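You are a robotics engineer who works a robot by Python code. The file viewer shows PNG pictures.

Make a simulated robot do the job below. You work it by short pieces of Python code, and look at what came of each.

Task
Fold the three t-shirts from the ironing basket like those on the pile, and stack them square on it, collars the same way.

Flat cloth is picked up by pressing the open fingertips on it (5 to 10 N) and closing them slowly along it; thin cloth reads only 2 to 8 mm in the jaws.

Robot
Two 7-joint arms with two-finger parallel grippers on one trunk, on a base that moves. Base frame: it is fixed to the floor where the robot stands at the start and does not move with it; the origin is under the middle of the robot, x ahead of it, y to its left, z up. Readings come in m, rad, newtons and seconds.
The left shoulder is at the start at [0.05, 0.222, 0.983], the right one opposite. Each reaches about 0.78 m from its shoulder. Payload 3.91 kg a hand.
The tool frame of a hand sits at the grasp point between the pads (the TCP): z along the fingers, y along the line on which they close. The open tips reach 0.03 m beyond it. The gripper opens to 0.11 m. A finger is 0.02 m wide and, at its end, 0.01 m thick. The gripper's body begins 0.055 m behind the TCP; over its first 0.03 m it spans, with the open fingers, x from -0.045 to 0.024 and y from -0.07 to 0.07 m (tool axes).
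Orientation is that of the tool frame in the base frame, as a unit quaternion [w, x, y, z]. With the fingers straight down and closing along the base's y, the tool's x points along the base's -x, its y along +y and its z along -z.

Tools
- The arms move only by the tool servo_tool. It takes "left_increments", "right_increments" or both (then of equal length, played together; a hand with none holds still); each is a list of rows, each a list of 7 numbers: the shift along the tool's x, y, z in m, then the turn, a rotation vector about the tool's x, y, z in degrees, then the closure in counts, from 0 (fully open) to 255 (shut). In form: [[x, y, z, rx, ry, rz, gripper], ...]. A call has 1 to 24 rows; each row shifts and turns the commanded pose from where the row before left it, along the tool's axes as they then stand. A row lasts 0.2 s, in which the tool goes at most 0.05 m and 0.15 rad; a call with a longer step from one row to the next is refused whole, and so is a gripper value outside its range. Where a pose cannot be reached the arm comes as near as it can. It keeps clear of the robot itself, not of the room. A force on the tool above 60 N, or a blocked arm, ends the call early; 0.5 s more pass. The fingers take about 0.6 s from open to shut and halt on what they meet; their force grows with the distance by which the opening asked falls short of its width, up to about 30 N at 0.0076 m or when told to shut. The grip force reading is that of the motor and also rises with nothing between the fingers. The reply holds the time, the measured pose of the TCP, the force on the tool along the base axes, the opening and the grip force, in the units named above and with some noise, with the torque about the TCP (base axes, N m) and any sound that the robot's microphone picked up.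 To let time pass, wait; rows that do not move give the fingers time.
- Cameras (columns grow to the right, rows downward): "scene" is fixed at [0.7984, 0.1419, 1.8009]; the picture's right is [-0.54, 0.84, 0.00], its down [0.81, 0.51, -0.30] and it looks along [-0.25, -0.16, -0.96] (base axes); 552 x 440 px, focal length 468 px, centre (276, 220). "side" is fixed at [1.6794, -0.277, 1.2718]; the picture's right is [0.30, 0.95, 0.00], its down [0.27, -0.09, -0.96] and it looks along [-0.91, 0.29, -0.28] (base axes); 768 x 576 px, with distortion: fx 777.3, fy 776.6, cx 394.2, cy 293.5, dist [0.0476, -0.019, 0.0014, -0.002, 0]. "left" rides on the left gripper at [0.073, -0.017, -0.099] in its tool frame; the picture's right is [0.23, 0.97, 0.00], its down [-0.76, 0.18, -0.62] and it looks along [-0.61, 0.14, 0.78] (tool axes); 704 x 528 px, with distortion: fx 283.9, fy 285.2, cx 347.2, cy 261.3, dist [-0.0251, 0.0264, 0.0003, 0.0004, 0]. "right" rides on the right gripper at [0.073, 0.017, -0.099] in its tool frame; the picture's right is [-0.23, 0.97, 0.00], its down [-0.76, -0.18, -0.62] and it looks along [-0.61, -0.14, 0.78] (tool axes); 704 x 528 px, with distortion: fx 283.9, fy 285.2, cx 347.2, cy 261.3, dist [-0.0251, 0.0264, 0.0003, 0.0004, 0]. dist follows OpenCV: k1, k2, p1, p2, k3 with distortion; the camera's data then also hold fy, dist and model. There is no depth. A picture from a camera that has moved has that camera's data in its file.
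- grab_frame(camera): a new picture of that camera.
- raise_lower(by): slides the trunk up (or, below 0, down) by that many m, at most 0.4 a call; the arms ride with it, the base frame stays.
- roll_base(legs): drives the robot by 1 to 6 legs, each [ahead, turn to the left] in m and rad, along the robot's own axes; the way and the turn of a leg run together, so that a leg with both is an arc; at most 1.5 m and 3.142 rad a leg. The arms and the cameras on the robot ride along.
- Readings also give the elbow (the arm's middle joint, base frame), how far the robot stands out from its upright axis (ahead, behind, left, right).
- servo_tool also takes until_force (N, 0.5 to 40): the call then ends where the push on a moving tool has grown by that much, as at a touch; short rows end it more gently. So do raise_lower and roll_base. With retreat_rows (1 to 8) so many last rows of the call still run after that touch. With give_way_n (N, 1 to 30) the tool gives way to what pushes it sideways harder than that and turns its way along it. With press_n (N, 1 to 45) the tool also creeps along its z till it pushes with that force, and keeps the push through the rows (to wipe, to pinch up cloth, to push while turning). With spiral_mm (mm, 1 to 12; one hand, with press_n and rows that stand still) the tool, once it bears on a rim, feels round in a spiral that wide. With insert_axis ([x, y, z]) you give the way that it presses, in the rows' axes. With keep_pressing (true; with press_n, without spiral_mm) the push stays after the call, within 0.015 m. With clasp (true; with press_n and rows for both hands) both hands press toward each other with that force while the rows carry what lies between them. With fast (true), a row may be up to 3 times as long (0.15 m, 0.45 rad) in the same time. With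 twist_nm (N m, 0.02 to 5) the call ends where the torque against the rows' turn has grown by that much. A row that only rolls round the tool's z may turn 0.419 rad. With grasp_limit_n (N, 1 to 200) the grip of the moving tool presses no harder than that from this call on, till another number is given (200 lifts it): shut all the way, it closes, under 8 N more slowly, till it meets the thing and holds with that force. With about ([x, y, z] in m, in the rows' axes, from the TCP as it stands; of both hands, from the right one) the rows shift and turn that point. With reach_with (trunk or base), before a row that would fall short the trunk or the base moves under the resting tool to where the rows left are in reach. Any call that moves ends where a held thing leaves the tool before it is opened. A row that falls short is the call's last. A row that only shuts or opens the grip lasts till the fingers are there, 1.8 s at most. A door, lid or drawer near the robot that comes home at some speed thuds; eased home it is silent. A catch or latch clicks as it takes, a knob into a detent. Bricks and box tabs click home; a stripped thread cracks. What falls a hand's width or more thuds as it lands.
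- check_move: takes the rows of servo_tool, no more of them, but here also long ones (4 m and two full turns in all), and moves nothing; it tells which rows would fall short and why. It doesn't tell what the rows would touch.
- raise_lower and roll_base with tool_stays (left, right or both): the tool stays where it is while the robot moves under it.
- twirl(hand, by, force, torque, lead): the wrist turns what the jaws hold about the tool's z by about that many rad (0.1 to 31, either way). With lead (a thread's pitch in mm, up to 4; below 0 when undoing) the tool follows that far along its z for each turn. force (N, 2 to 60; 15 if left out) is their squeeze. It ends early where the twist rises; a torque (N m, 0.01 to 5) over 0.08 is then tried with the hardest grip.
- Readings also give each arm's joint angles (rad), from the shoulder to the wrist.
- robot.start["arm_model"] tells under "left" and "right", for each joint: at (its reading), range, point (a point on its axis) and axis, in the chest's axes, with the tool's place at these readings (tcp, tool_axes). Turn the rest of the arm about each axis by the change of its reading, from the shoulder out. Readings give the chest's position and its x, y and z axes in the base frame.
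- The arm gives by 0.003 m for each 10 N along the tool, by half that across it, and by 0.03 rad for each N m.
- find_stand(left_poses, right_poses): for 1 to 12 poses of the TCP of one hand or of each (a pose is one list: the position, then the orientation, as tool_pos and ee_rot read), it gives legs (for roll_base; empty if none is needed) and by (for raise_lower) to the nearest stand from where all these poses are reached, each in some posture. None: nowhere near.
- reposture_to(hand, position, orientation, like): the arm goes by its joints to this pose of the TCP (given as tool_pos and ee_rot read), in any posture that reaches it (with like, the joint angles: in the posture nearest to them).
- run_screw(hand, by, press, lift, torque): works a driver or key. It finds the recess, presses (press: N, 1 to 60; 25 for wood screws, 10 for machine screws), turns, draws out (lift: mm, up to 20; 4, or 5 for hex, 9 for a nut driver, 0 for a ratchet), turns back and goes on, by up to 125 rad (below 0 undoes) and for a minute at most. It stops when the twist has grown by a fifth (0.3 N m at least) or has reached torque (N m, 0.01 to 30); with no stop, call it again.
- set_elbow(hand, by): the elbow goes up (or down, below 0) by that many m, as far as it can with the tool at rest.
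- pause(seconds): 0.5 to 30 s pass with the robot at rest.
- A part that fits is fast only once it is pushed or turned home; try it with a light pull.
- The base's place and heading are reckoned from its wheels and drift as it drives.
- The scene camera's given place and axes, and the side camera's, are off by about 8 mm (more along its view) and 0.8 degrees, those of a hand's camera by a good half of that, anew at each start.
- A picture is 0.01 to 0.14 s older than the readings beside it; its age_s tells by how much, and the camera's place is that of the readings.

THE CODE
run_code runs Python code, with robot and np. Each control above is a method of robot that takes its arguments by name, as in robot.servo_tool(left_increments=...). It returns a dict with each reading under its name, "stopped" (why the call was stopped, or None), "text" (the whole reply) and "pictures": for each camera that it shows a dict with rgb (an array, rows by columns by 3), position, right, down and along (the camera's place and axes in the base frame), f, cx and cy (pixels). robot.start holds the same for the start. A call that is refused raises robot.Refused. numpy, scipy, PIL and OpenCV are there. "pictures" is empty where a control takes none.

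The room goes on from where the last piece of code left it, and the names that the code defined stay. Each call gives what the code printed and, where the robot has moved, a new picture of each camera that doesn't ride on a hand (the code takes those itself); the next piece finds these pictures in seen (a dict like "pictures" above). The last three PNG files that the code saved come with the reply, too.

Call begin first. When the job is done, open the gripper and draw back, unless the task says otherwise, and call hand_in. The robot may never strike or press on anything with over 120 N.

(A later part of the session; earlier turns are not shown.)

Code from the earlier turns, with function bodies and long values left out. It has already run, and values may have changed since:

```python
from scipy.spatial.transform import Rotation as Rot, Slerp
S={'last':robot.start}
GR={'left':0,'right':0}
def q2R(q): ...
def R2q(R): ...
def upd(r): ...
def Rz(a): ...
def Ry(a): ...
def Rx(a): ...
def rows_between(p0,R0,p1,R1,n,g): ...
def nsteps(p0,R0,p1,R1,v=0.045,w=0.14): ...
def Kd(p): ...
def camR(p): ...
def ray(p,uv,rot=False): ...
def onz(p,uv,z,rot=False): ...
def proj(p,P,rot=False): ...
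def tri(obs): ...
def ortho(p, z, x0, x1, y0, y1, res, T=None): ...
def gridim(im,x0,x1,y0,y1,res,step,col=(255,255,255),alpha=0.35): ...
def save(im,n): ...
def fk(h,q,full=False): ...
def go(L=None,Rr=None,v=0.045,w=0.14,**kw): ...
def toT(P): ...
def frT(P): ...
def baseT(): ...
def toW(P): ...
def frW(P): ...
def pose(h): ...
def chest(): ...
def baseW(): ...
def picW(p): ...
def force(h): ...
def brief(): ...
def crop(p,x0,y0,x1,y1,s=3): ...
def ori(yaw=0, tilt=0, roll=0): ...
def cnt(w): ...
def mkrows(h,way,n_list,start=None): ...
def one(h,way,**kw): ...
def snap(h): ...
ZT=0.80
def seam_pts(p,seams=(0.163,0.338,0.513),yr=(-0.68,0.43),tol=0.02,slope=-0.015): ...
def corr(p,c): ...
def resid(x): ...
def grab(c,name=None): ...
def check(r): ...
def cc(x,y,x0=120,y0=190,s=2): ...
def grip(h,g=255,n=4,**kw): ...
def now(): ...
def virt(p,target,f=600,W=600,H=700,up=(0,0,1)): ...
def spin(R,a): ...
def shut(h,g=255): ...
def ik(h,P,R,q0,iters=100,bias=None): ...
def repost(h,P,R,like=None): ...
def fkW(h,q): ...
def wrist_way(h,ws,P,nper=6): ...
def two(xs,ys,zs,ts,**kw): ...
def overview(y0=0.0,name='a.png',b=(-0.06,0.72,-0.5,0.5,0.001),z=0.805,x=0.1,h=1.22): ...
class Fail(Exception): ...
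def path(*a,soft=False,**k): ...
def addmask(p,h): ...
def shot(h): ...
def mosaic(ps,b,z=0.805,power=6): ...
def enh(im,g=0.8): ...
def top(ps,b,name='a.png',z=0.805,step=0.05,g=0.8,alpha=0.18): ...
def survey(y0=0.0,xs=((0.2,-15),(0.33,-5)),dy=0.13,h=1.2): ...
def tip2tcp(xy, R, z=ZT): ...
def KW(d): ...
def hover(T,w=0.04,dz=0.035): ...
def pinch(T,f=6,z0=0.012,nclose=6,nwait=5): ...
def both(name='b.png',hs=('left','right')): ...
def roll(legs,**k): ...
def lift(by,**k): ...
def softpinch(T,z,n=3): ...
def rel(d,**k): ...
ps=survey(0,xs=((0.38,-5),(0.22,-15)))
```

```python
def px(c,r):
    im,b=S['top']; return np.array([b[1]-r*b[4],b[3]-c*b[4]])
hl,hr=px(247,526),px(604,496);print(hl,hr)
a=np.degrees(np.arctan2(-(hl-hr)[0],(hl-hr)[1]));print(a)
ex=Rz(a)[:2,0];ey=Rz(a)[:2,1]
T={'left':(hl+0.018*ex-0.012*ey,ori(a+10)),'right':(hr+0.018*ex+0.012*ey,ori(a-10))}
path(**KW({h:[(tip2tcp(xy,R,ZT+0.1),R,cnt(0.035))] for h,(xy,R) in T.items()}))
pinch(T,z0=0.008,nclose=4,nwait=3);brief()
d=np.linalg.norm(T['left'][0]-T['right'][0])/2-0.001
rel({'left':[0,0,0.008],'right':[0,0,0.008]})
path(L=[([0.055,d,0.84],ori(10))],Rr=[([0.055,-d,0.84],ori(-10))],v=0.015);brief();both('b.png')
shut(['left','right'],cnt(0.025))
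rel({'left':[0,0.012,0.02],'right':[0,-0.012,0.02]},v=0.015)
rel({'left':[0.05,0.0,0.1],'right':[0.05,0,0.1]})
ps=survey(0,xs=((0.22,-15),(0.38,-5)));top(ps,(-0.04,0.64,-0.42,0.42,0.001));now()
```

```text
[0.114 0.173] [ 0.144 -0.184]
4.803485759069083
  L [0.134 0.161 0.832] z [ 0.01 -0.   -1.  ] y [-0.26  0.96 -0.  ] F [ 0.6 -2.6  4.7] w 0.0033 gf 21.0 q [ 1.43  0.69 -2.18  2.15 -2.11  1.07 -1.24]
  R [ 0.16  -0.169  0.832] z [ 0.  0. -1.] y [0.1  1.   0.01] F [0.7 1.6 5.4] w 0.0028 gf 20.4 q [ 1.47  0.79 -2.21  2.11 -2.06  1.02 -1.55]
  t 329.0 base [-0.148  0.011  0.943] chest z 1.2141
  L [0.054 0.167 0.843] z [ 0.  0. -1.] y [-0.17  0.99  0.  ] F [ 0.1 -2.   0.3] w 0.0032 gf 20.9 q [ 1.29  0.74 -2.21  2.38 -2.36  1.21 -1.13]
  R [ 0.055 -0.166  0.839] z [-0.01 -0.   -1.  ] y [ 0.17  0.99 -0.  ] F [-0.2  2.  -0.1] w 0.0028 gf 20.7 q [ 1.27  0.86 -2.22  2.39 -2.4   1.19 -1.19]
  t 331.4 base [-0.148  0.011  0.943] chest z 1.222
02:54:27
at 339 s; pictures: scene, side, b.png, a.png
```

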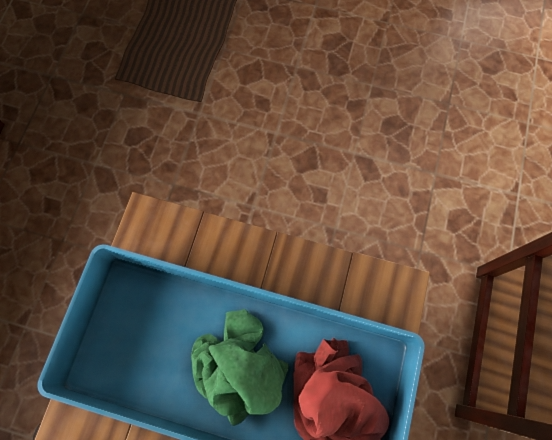

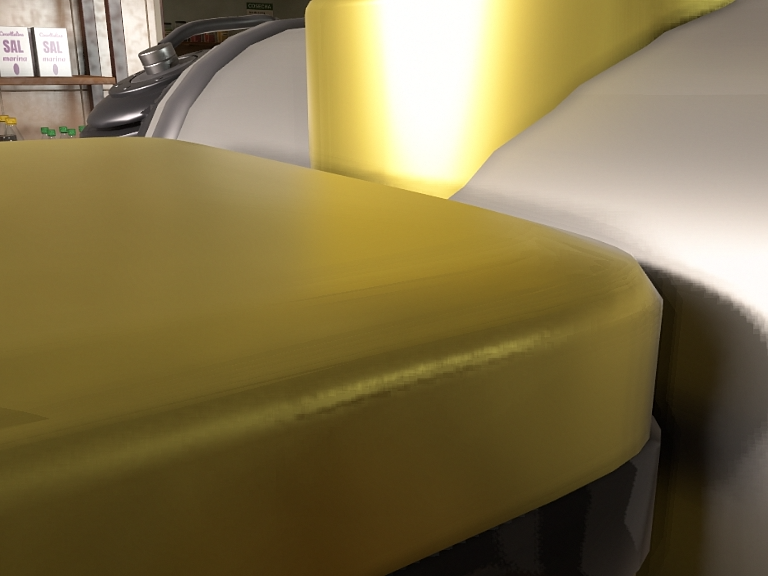

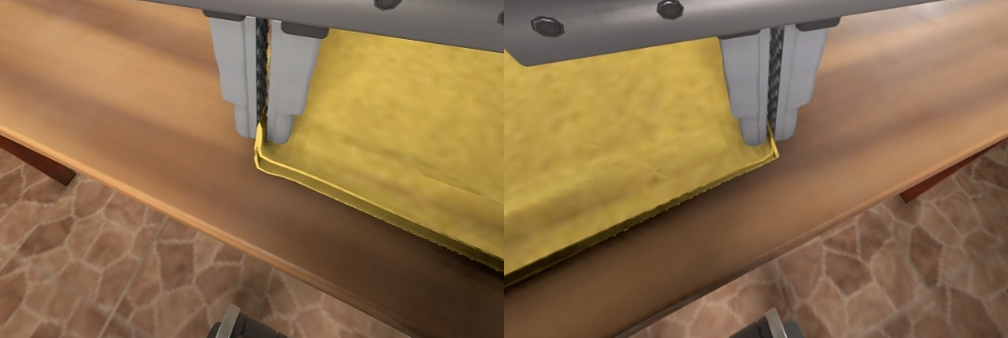

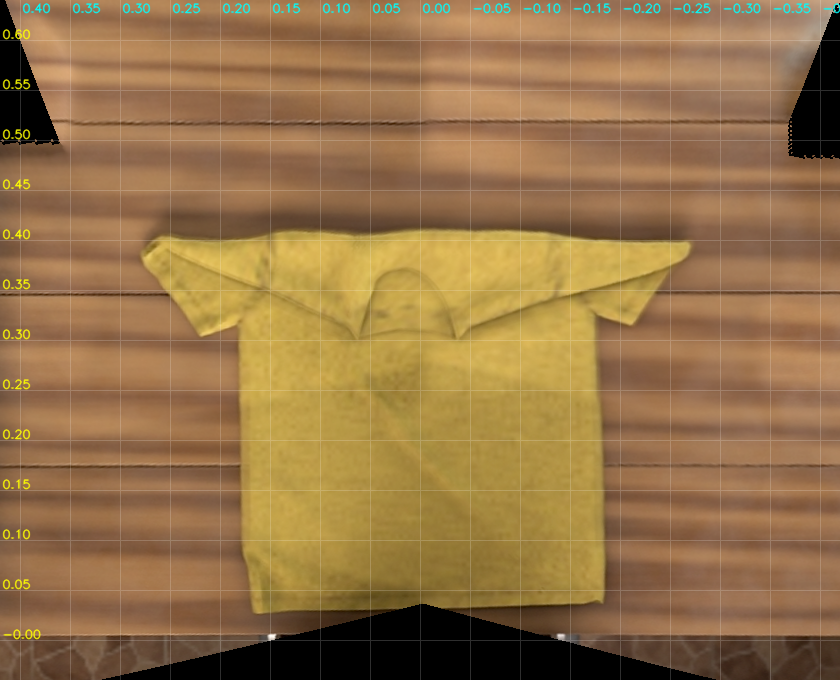

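```python
T={'left':((0.338,0.122),ori(66)),'right':((0.337,-0.097),ori(-66))}
path(**KW({h:[(tip2tcp(xy,R,ZT+0.06),R,cnt(0.035))] for h,(xy,R) in T.items()}))
softpinch(T,0.8085);both('a.png')
rel({'left':[0.01,0.0,0.035],'right':[0.01,0,0.035]},v=0.015);both('b.png');brief();now()
```

```text
L [0.347 0.122 0.874] z [ 0. -0. -1.] y [-0.91  0.41 -0.  ] F [ 0.3 -0.1 -0.9] w 0.0025 gf 30.5 q [ 1.5   0.35 -2.    1.32 -1.52  1.11 -1.04]
  R [ 0.346 -0.099  0.877] z [ 0. -0. -1.] y [ 0.91  0.4  -0.  ] F [ 0.   1.  -0.3] w 0.0021 gf 30.0 q [ 1.52  0.38 -2.03  1.35 -1.51  1.1  -1.  ]
  t 345.5 base [-0.149  0.011  0.943] chest z 1.219
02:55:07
at 346 s; pictures: scene, side, a.png, b.png
```

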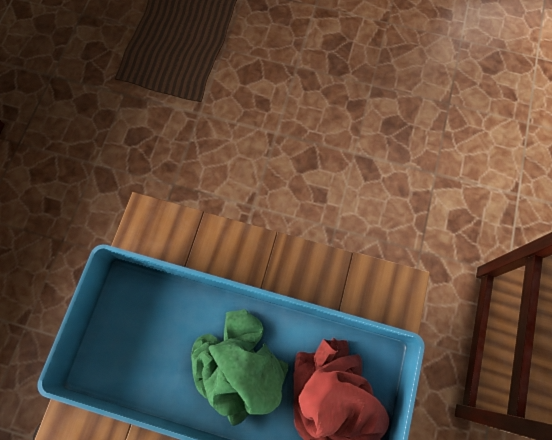

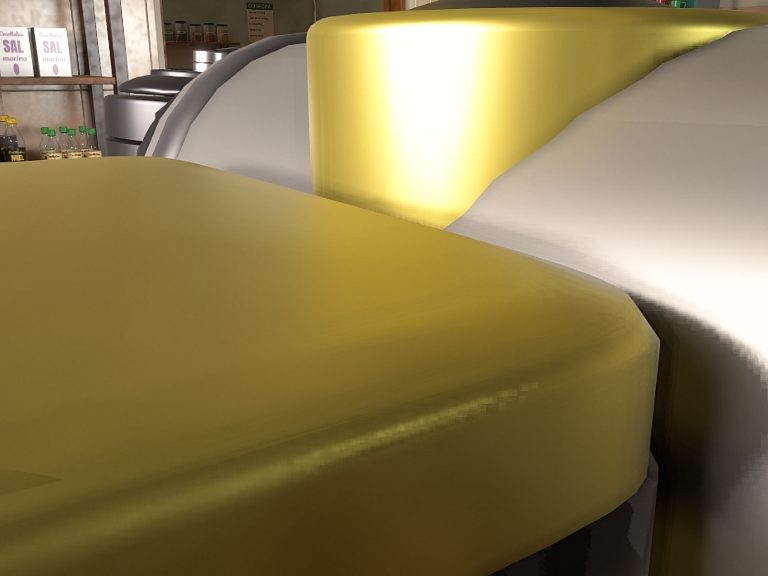

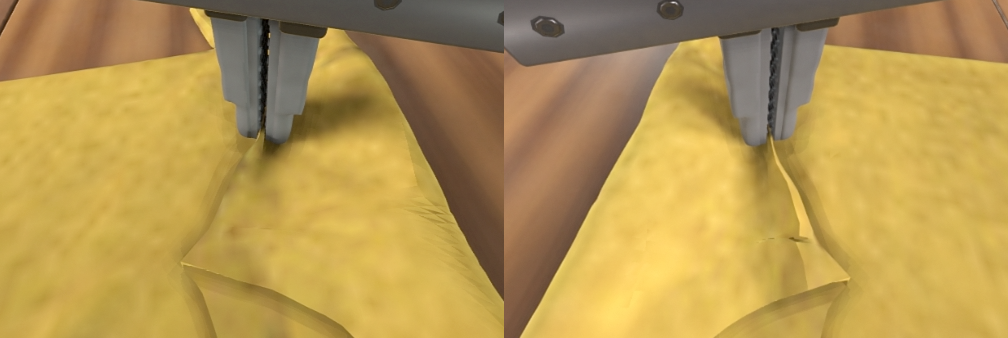

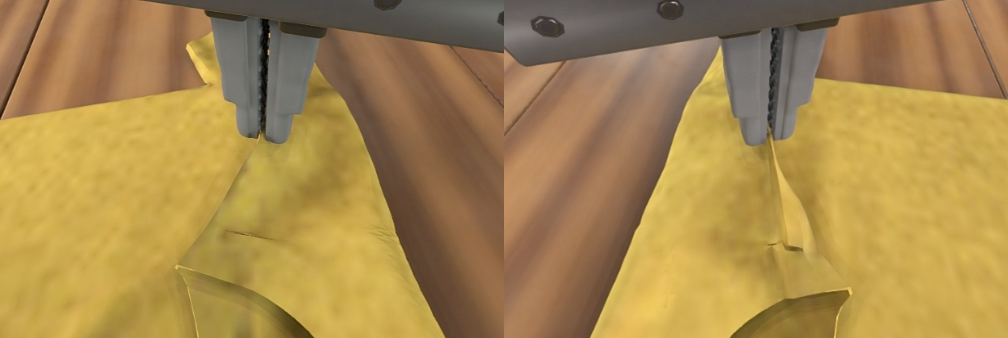

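```python
way=[(0.375,0.892,78,-5),(0.41,0.897,90,-5),(0.445,0.88,98,0),(0.472,0.843,105,8)]
path(L=[([x,0.122,z],ori(a,0,-t)) for x,z,a,t in way],Rr=[([x,-0.098,z],ori(-a,0,t)) for x,z,a,t in way],v=0.02);brief();both('b.png')
shut(['left','right'],cnt(0.025))
path(L=[([0.49,0.125,0.855],ori(100,0,-18)),([0.47,0.14,0.93],ori(90,0,-20)),([0.35,0.14,1.1],ori(40),0)],Rr=[([0.49,-0.10,0.855],ori(-100,0,18)),([0.47,-0.12,0.93],ori(-90,0,20)),([0.35,-0.14,1.1],ori(-40),0)],v=[0.015,0.03,0.045])
ps=survey(0,xs=((0.38,-5),(0.2,-17)));top(ps,(-0.04,0.64,-0.42,0.42,0.001));now()
```

```text
!! left hand out of reach, approached as far as the arm can: row 8 (row 8: the arm is stretched; short by 0.007 m and 0.017 rad)
  L [0.46  0.122 0.857] z [ 0.07  0.02 -1.  ] y [-0.98 -0.2  -0.07] F [ 0.4  1.  -0.4] w 0.0019 gf 29.4 q [ 1.27 -0.15 -1.77  0.11 -1.49  1.2  -1.09]
  R [ 0.465 -0.098  0.854] z [ 0.1  -0.02 -1.  ] y [ 0.97 -0.21  0.1 ] F [ 0.2 -0.2 -0.6] w 0.0021 gf 30.0 q [ 1.32 -0.03 -1.96  0.35 -1.36  1.13 -0.94]
  t 347.7 base [-0.148  0.011  0.943] chest z 1.2195
Traceback (most recent call last):
  File "code57", line 3, in <module>
    path(L=[([x,0.122,z],ori(a,0,-t)) for x,z,a,t in way],Rr=[([x,-0.098,z],ori(-a,0,t)) for x,z,a,t in way],v=0.02);brief();both('b.png')
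    ~~~~^^^^^^^^^^^^^^^^^^^^^^^^^^^^^^^^^^^^^^^^^^^^^^^^^^^^^^^^^^^^^^^^^^^^^^^^^^^^^^^^^^^^^^^^^^^^^^^^^^^^^^^^^^^^
  File "code41", line 6, in path
    if ok is False and not soft and 'until_force' not in k: brief(); raise Fail('move fell short')
                                                                     ^^^^^^^^^^^^^^^^^^^^^^^^^^^^^
Fail: move fell short
at 348 s; pictures: scene, side
```

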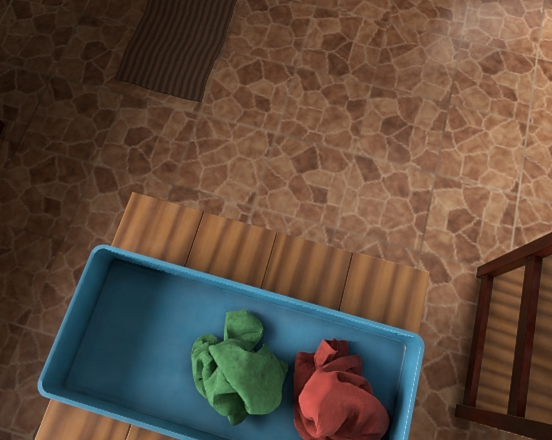

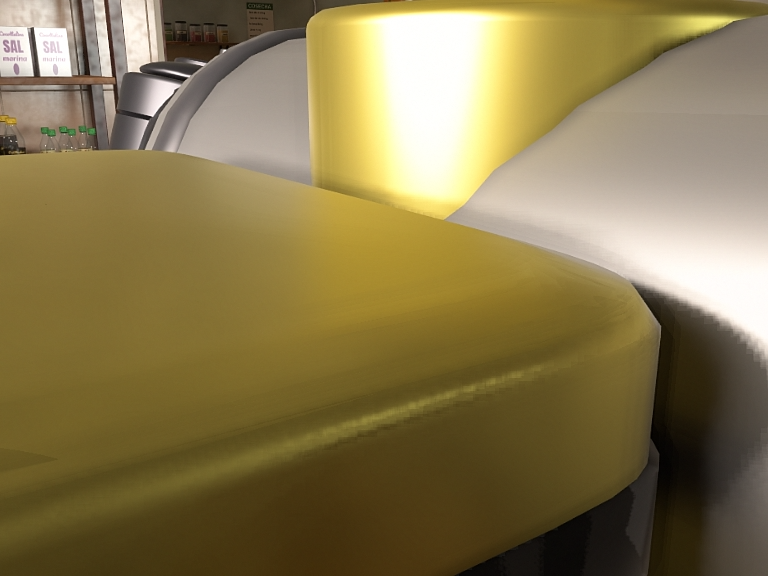

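```python
def shoulder(h):
    c,Rc=chest(); return c+Rc@np.array([0.05,0.2222 if h=='left' else -0.2222,0])
def lean(h,tip,R,dmax=0.55,dmin=0.235):
    # returns (TCP,R) for the given finger-tip point, leaning the hand as little as needed
    s=shoulder(h); tip=np.array(tip,float); u=tip-s; u[2]=0; u/=np.linalg.norm(u); ax=np.cross(u,[0,0,1.])
    d0=np.linalg.norm(tip-0.22*R[:,2]-s); sg=1 if d0>dmax else -1
    for a in np.arange(0,60,1.):
        R2=Rot.from_rotvec(ax*np.radians(sg*a)).as_matrix()@R; d=np.linalg.norm(tip-0.22*R2[:,2]-s)
        if dmin<=d<=dmax: break
    return tip-0.03*R2[:,2],R2
def tipof(h):
    p,R=pose(h); return p+0.03*R[:,2]
def tips(D,**k):
    # D: hand -> list of (tip xyz, R or yaw, [grip])
    W={}
    for h,l in D.items():
        W[h]=[]
        for e in l:
            R=ori(e[1]) if np.isscalar(e[1]) else e[1]
            W[h].append((*lean(h,e[0],R),e[2] if len(e)>2 else None))
    return path(**KW(W),**k)
tips({'left':[([0.475,0.122,0.812],105)],'right':[([0.475,-0.098,0.812],-105)]},v=0.02);brief();both('b.png')
shut(['left','right'],cnt(0.025))
tips({'left':[([0.495,0.125,0.825],100),([0.48,0.14,0.9],90),([0.35,0.14,1.07],40,0)],'right':[([0.495,-0.10,0.825],-100),([0.48,-0.12,0.9],-90),([0.35,-0.14,1.07],-40,0)]},v=[0.015,0.03,0.045])
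ps=survey(0,xs=((0.38,-5),(0.2,-17)));top(ps,(-0.04,0.64,-0.42,0.42,0.001));now()
```

```text
L [0.463 0.124 0.84 ] z [ 0.35 -0.08 -0.93] y [-0.91 -0.28 -0.32] F [ 0.8 -0.6  0.7] w 0.0019 gf 29.8 q [ 1.31  0.23 -1.88  0.88 -1.77  0.81 -0.5 ]
  R [ 0.464 -0.1    0.841] z [ 0.31  0.06 -0.95] y [ 0.92 -0.27  0.29] F [ 0.5 -0.7  1.1] w 0.0021 gf 30.5 q [ 1.39  0.2  -2.06  0.85 -1.55  0.78 -0.53]
  t 349.3 base [-0.149  0.011  0.943] chest z 1.2213
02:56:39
at 357 s; pictures: scene, side, b.png, a.png
```

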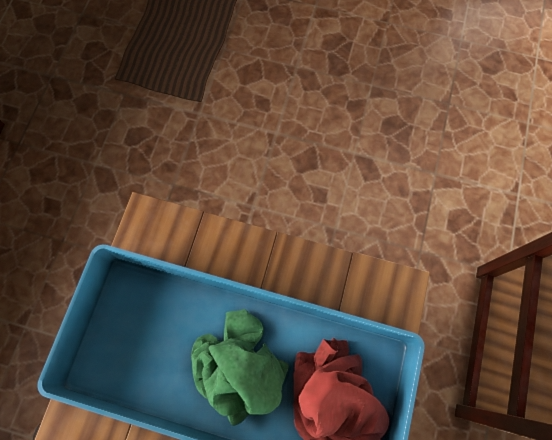

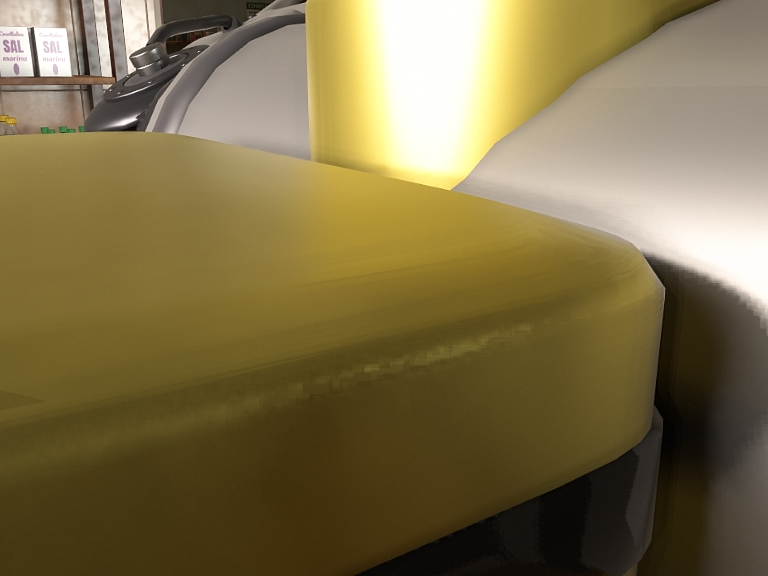

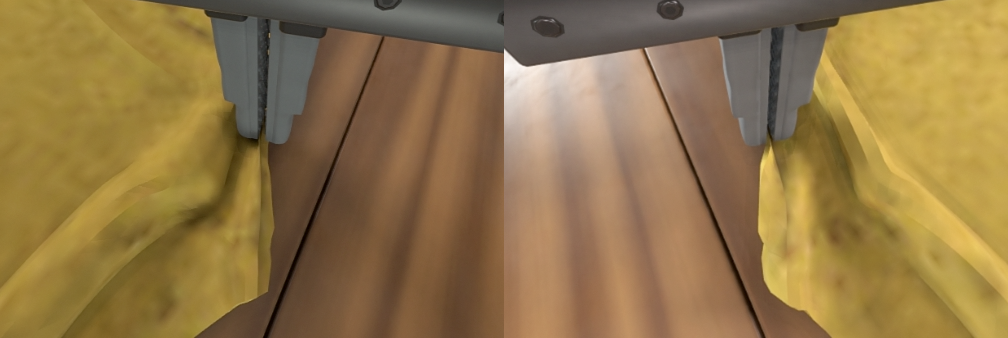

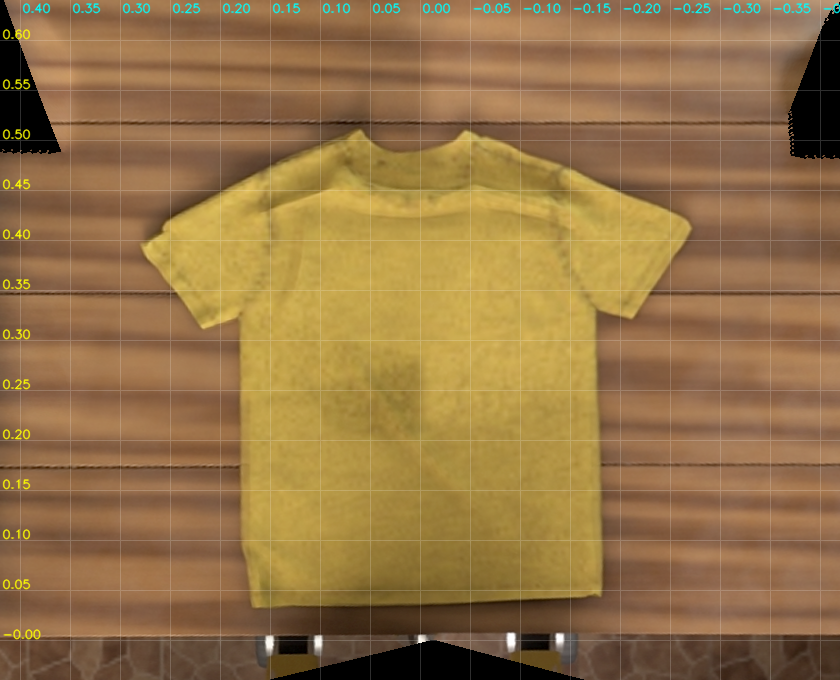

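```python
def pressmove(D,f=3,v=0.006,nwait=4):
    # D: hand -> world shift; hands are already near touch
    n=max(1,int(np.ceil(max(np.linalg.norm(d) for d in D.values())/v))); rows={}
    for h,d in D.items():
        R=pose(h)[1]; s=R.T@np.array([d[0],d[1],0])/n
        rows[h+'_increments']=[[0,0,0,0,0,0,GR[h]]]*nwait+[[*map(float,s),0,0,0,GR[h]]]*n
    r=upd(robot.servo_tool(**rows,press_n=f));check(r)
tips({'left':[([0.468,0.115,0.86],40,240),([0.468,0.115,0.812],40)],'right':[([0.468,-0.10,0.86],-40,240),([0.468,-0.10,0.812],-40)]},v=[0.045,0.015])
pressmove({'left':(0.022,0),'right':(0.022,0)});brief()
rel({'left':[0,0,0.05],'right':[0,0,0.05]},v=0.025)
ps=survey(0,xs=((0.38,-5),(0.2,-17)));top(ps,(-0.04,0.60,-0.35,0.35,0.0008));now()
```

```text
L [0.48  0.114 0.836] z [ 0.33 -0.08 -0.94] y [-0.6   0.75 -0.27] F [-0.5  0.1  0.3] w 0.0067 gf 0.0 q [ 1.29  0.09 -1.92  0.61 -1.56  0.8  -1.84]
  R [ 0.482 -0.1    0.835] z [ 0.28  0.06 -0.96] y [0.61 0.76 0.23] F [-0.4 -0.4  0.7] w 0.0056 gf 0.1 q [ 1.28  0.1  -1.87  0.56 -1.55  0.87 -1.9 ]
  t 363.0 base [-0.148  0.011  0.943] chest z 1.2245
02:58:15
at 369 s; pictures: scene, side, a.png
```

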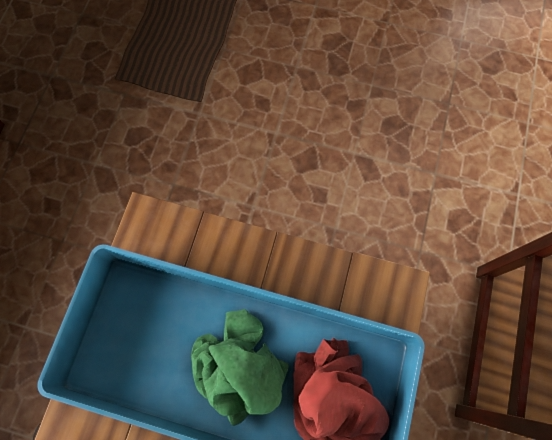

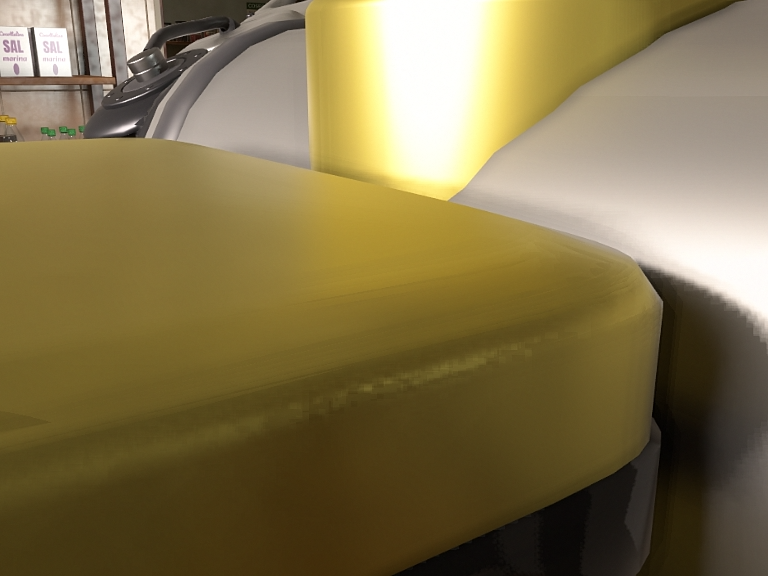

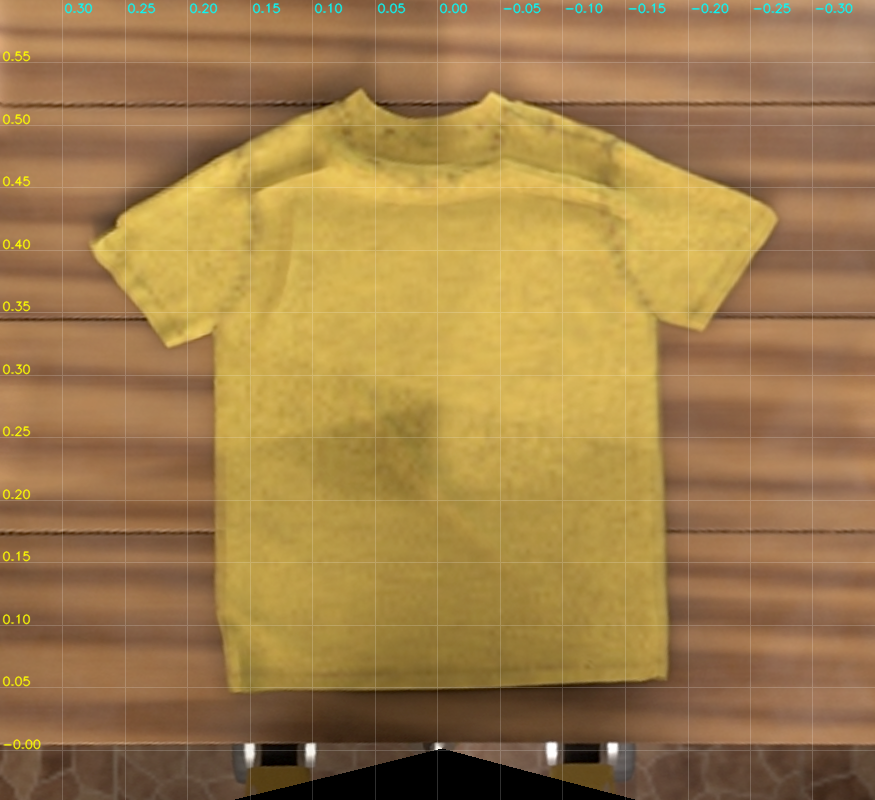

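```python
def edgepinch(E,w=0.034,f=5,nclose=6,z0=0.007,hov=0.06,zs=ZT,pre=True):
    # E: hand -> (pin point xy, outward direction deg, yaw)
    N={h:np.array([np.cos(np.radians(e[1])),np.sin(np.radians(e[1])),0]) for h,e in E.items()}
    C={h:np.array([*e[0],0.])+N[h]*w/2 for h,e in E.items()}
    D={h:([(C[h]+[0,0,zs+hov],E[h][2],cnt(w))] if pre else [])+[(C[h]+[0,0,zs+z0],E[h][2],cnt(w))] for h in E}
    tips(D,v=[0.045,0.02] if pre else 0.02)
    rows={}
    for h in E:
        R=pose(h)[1]; s=R.T@(-N[h]*(w/2-0.0015))/nclose; g0=GR[h]
        rows[h+'_increments']=[[0,0,0,0,0,0,g0]]*4+[[*map(float,s),0,0,0,min(255.,g0+(255-g0)*(i+1)/nclose)] for i in range(nclose)]+[[0,0,0,0,0,0,255]]*2; GR[h]=255
    r=upd(robot.servo_tool(**rows,press_n=f));check(r)
    for h in E: print(h,'tip',tipof(h).round(4),'w',r[h+'_width'],'gf',r[h+'_grip_force'],'F',force(h).round(1))
def yc(x): return -0.004+0.022*(x-0.05)
print(px(92,245),px(168,346))
tips({'left':[([0.39,0.25,0.92],35,cnt(0.034))],'right':[([0.12,0.0,0.98],0,cnt(0.034))]})
E={'left':((0.398,0.238),125,35),'right':((0.068,0.152),90,0)}
edgepinch(E);both('a.png');now()
```

```text
[0.404 0.276] [0.323 0.216]
left tip [0.399 0.239 0.803] w 0.0026 gf 29.8 F [-0.7  0.1  3.6]
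right tip [0.068 0.154 0.803] w 0.0026 gf 30.3 F [-0.   2.2  4.9]
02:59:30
at 376 s; pictures: scene, side, a.png
```

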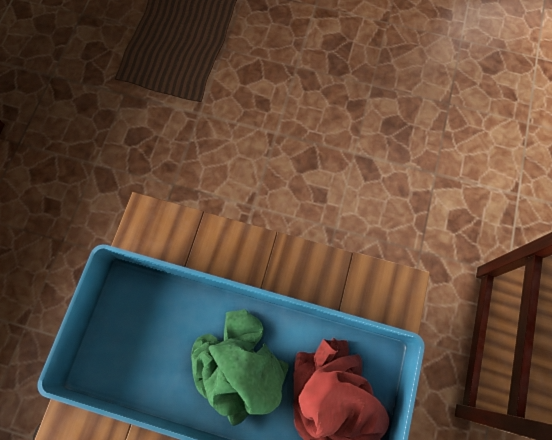

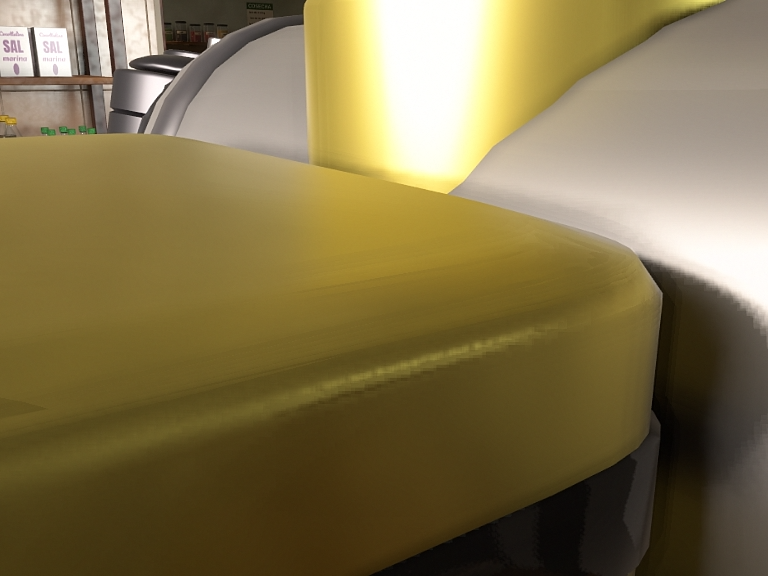

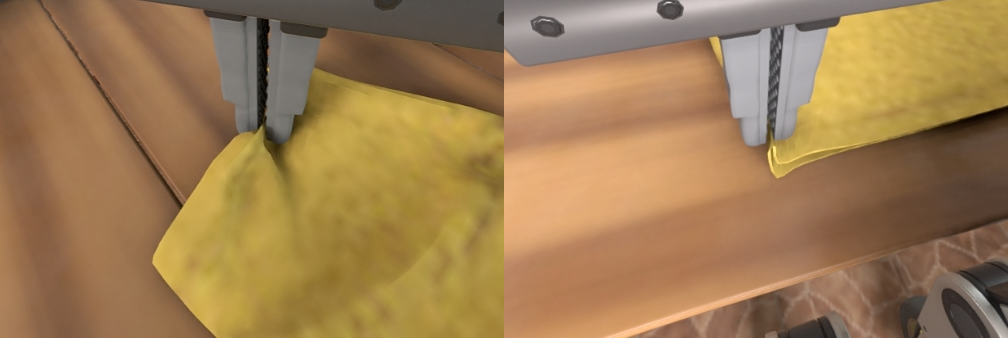

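```python
def foldarc(G,p0,ang,yaws,hk=0.8,zend=0.012,allow=0.005,nst=10,th=(0,180),v=0.03):
    # G: hand -> flat position of the held point; fold line through p0 with direction ang(deg)
    e=np.array([np.cos(np.radians(ang)),np.sin(np.radians(ang))]); D={}
    for h,g in G.items():
        g=np.array(g[:2]); foot=np.array(p0)+e*((g-p0)@e); L=np.linalg.norm(g-foot); n=(g-foot)/L; l=[]
        for t in np.linspace(th[0],th[1],nst+1)[1:]:
            a=np.radians(t); f=t/180; xy=foot+n*(L*np.cos(a)+allow*f)
            l.append(([*xy,ZT+0.004+(zend-0.004)*f+hk*L*np.sin(a)],yaws[h][0]+(yaws[h][1]-yaws[h][0])*f))
        D[h]=l
    tips(D,v=v)
G={h:tipof(h) for h in('left','right')}
foldarc(G,(0.05,yc(0.05)+0.0975),1.3,{'left':(35,-25),'right':(0,0)},th=(0,90),nst=5);both('a.png')
foldarc(G,(0.05,yc(0.05)+0.0975),1.3,{'left':(35,-25),'right':(0,0)},th=(90,180),nst=5);both('b.png');brief();now()
```

```text
L [ 0.398 -0.027  0.84 ] z [ 0.26 -0.14 -0.96] y [ 0.43  0.9  -0.01] F [0.5 0.2 0.5] w 0.0026 gf 30.1 q [ 1.32 -0.06 -1.96  0.88 -1.7   0.87 -2.53]
  R [0.068 0.038 0.841] z [-0.  0. -1.] y [-0.  1.  0.] F [0.7 0.3 0.9] w 0.0026 gf 29.8 q [ 1.27  0.06 -2.05  1.97 -2.06  1.26 -1.07]
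  t 382.8 base [-0.148  0.011  0.943] chest z 1.2246
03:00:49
at 383 s; pictures: scene, side, a.png, b.png
```

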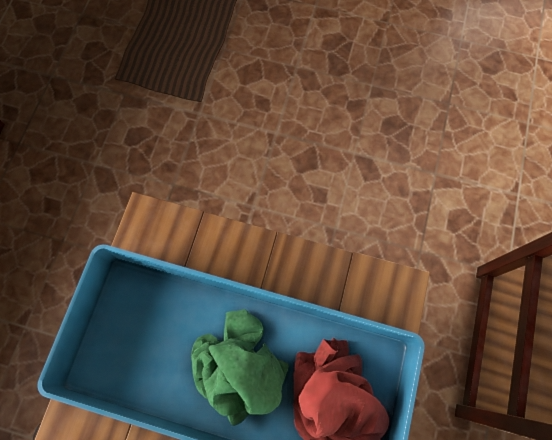

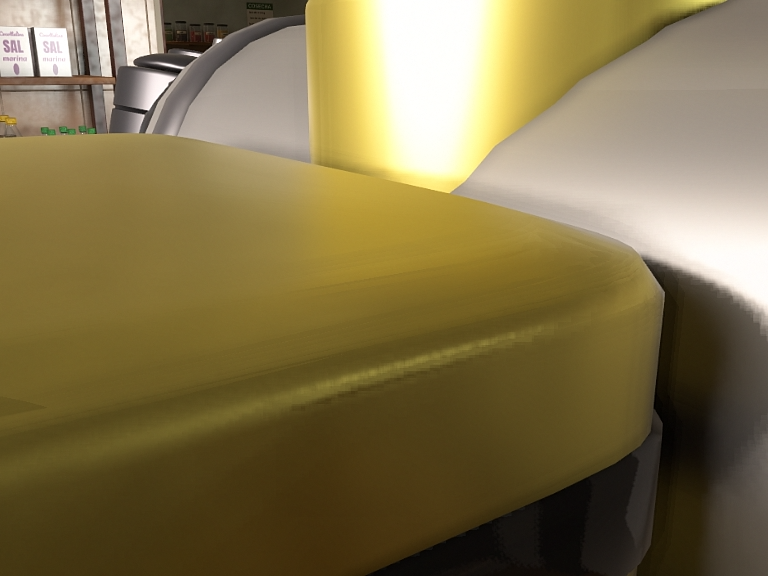

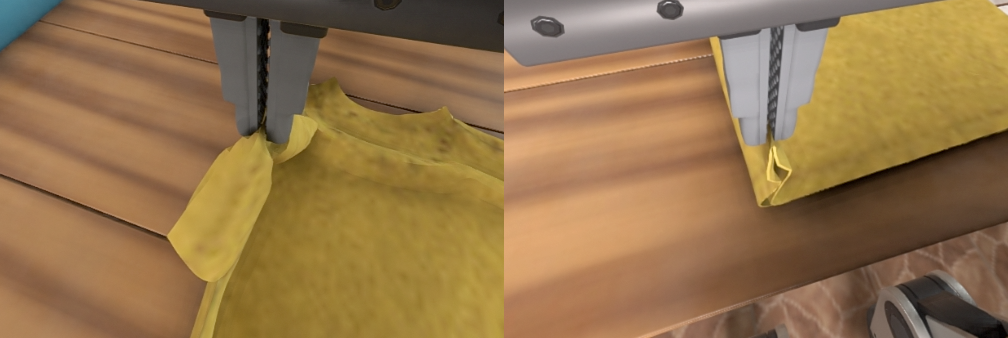

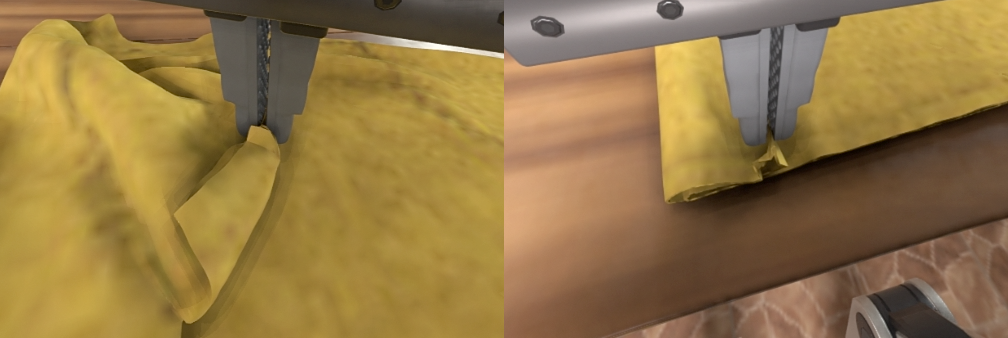

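```python
def release(D,w=0.022,up=0.07):
    # D: hand -> direction (xy) in which to slip off
    hs=list(D); shut(hs,cnt(w))
    W={}
    for h in hs:
        p,R=pose(h); d=np.array([*D[h],0.]); W[h]=[(p+d*0.018+[0,0,0.008],),(p+d*0.028+[0,0,0.03],),(p+d*0.028+[0,0,up],)]
    path(**KW(W),v=[0.012,0.02,0.04])
release({'left':(0,-1),'right':(0,-1)})
path(L=[([0.36,0.13,1.05],ori(0))],Rr=[([0.2,-0.14,1.0],ori(0))])
ps=survey(0,xs=((0.38,-5),(0.2,-17)));top(ps,(-0.04,0.60,-0.35,0.35,0.0008));now()
```

```text
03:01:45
at 396 s; pictures: scene, side, a.png
```

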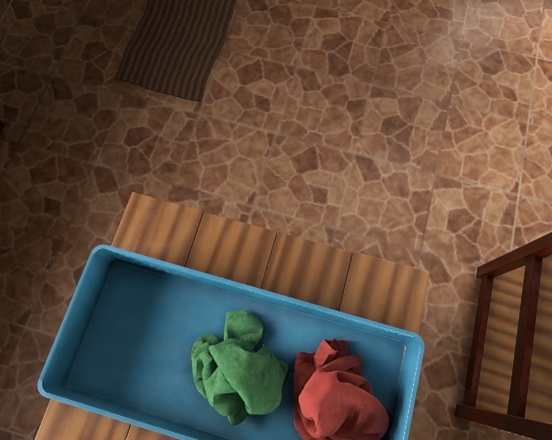

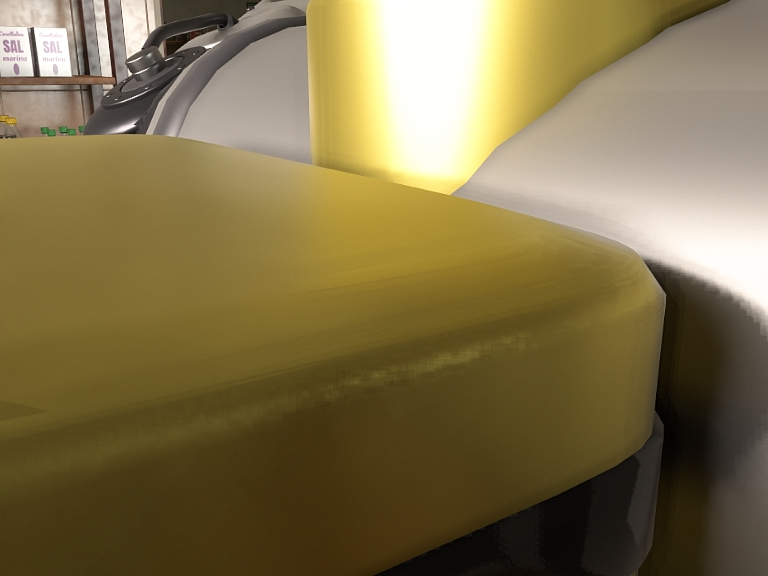

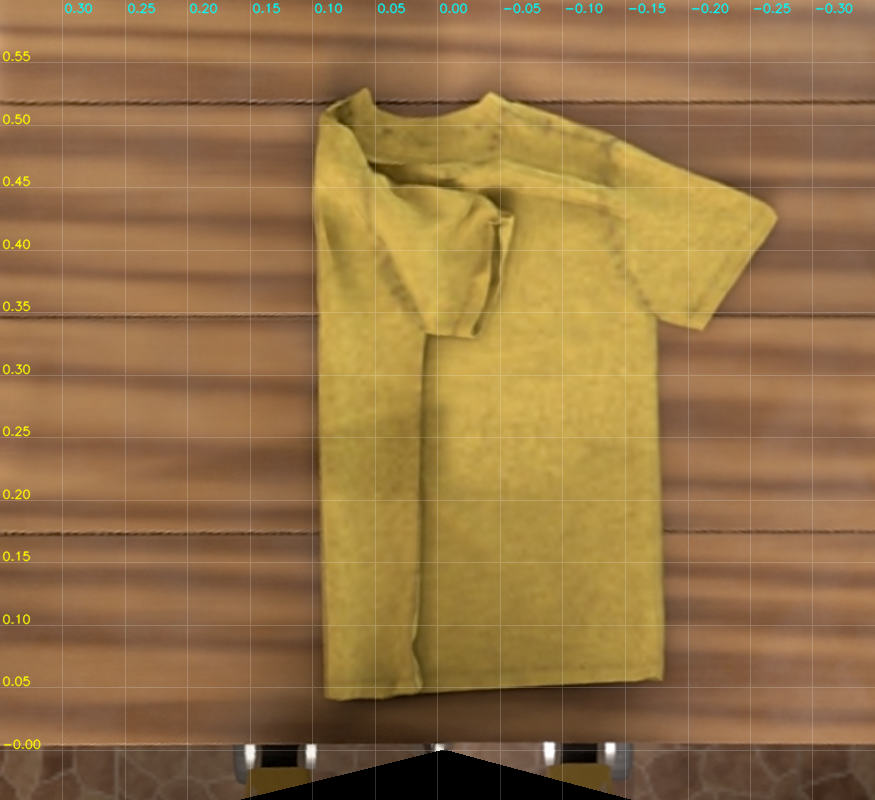

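```python
path(Rr=[([0.42,-0.09,0.93],ori(-90,0,0)@Ry(0)),],soft=True,dry=True)
path(L=[([0.40,0.08,0.92],ori(0,15))],Rr=[([0.25,-0.2,1.1],ori(0))]);pa=grab('left')
path(L=[([0.44,0.0,0.90],ori(70,15,-25))]);pb=grab('left')
va=virt(pa,[0.46,0.04,0.81],f=700,W=600,H=450);vb=virt(pb,[0.46,0.04,0.81],f=500,W=600,H=450)
save(enh(np.hstack([va['rgb'],vb['rgb']])),'a.png')
```

```text
every row is in reach
at 401 s; pictures: scene, side, a.png
```

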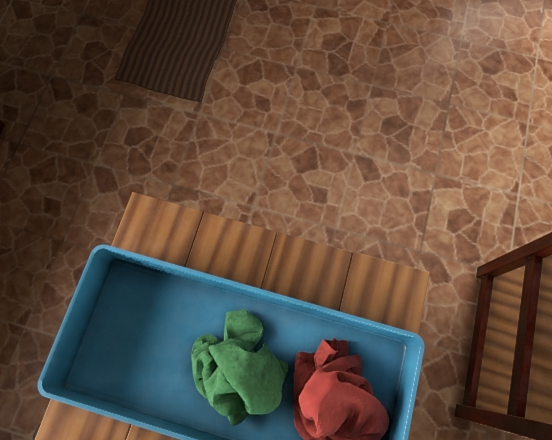

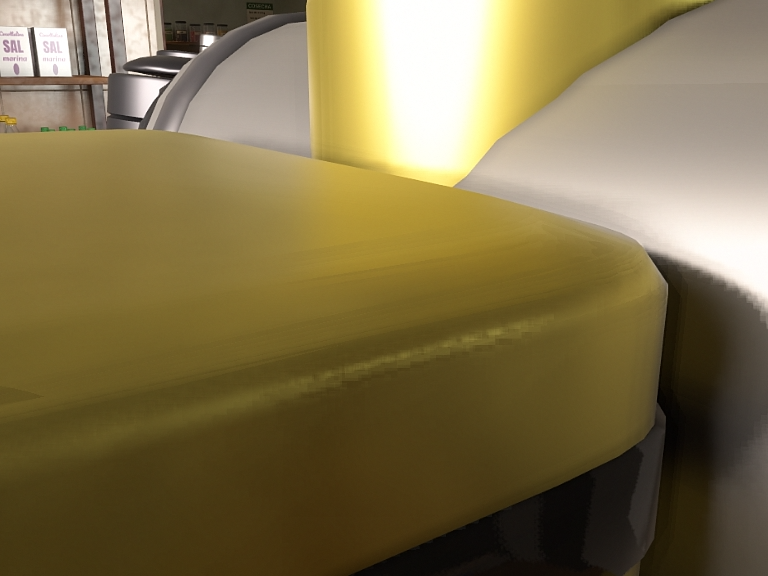

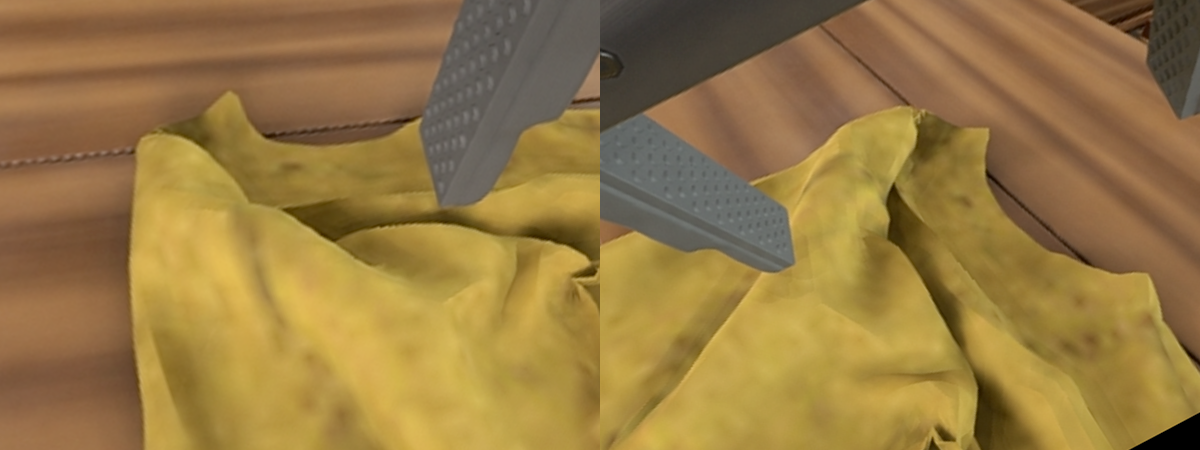

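```python
tips({'left':[([0.39,-0.04,0.88],-10,cnt(0.034)),([0.39,-0.042,0.811],-10)],'right':[([0.1,-0.03,0.92],0,cnt(0.034)),([0.062,0.02,0.8085],0)]},v=[0.045,0.015])
shut(['left','right']);rel({'left':[0,0.005,0.03],'right':[0,0.005,0.02]},v=0.015);both('a.png');brief()
```

```text
L [ 0.383 -0.034  0.872] z [ 0.23 -0.13 -0.97] y [ 0.18  0.98 -0.09] F [-0.4  0.6 -0.8] w 0.0026 gf 30.2 q [ 1.39 -0.02 -1.92  1.01 -1.71  0.96 -2.19]
  R [0.063 0.024 0.857] z [ 0.   -0.01 -1.  ] y [ 0.    1.   -0.01] F [ 0.3  0.3 -0.4] w 0.0031 gf 30.2 q [ 1.36  0.07 -2.07  2.06 -2.02  1.25 -1.  ]
  t 407.1 base [-0.148  0.011  0.943] chest z 1.2216
at 407 s; pictures: scene, side, a.png
```

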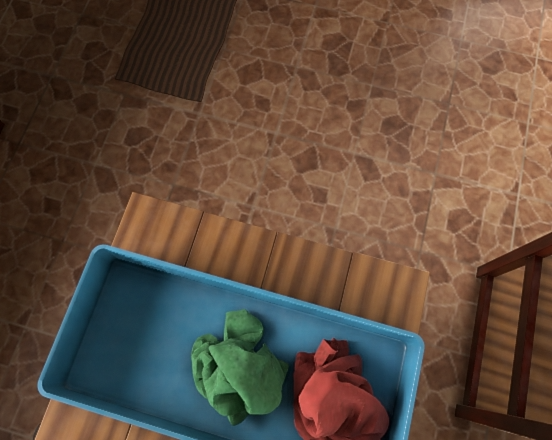

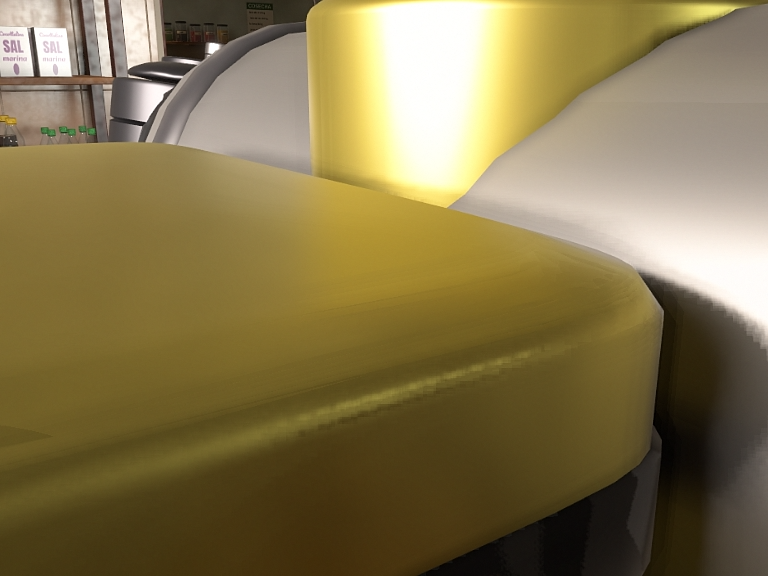

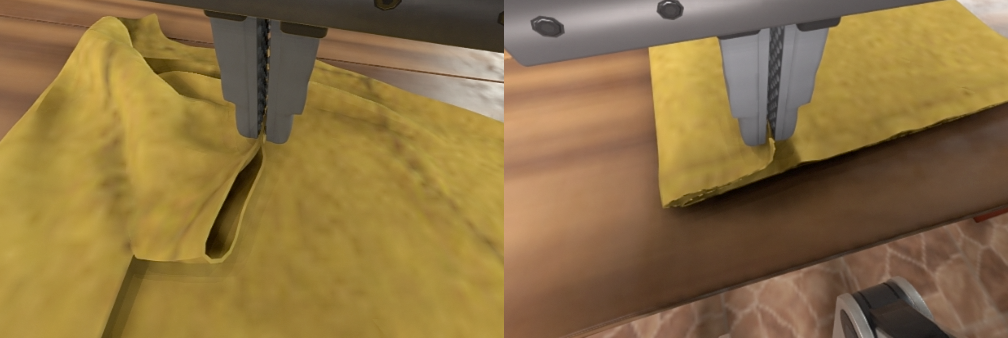

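```python
G={'left':(0.385,-0.042),'right':(0.062,0.026)}
foldarc(G,(0.05,0.092),0.9,{'left':(-10,30),'right':(0,0)},th=(20,180),nst=8,hk=0.9,allow=0.0,zend=0.01)
release({'left':(0,1),'right':(0,1)})
path(L=[([0.36,0.2,1.05],ori(0))],Rr=[([0.2,-0.1,1.0],ori(0))])
ps=survey(0,xs=((0.38,-5),(0.2,-17)));top(ps,(-0.04,0.60,-0.35,0.35,0.0008));now()
```

```text
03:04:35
at 425 s; pictures: scene, side, a.png
```

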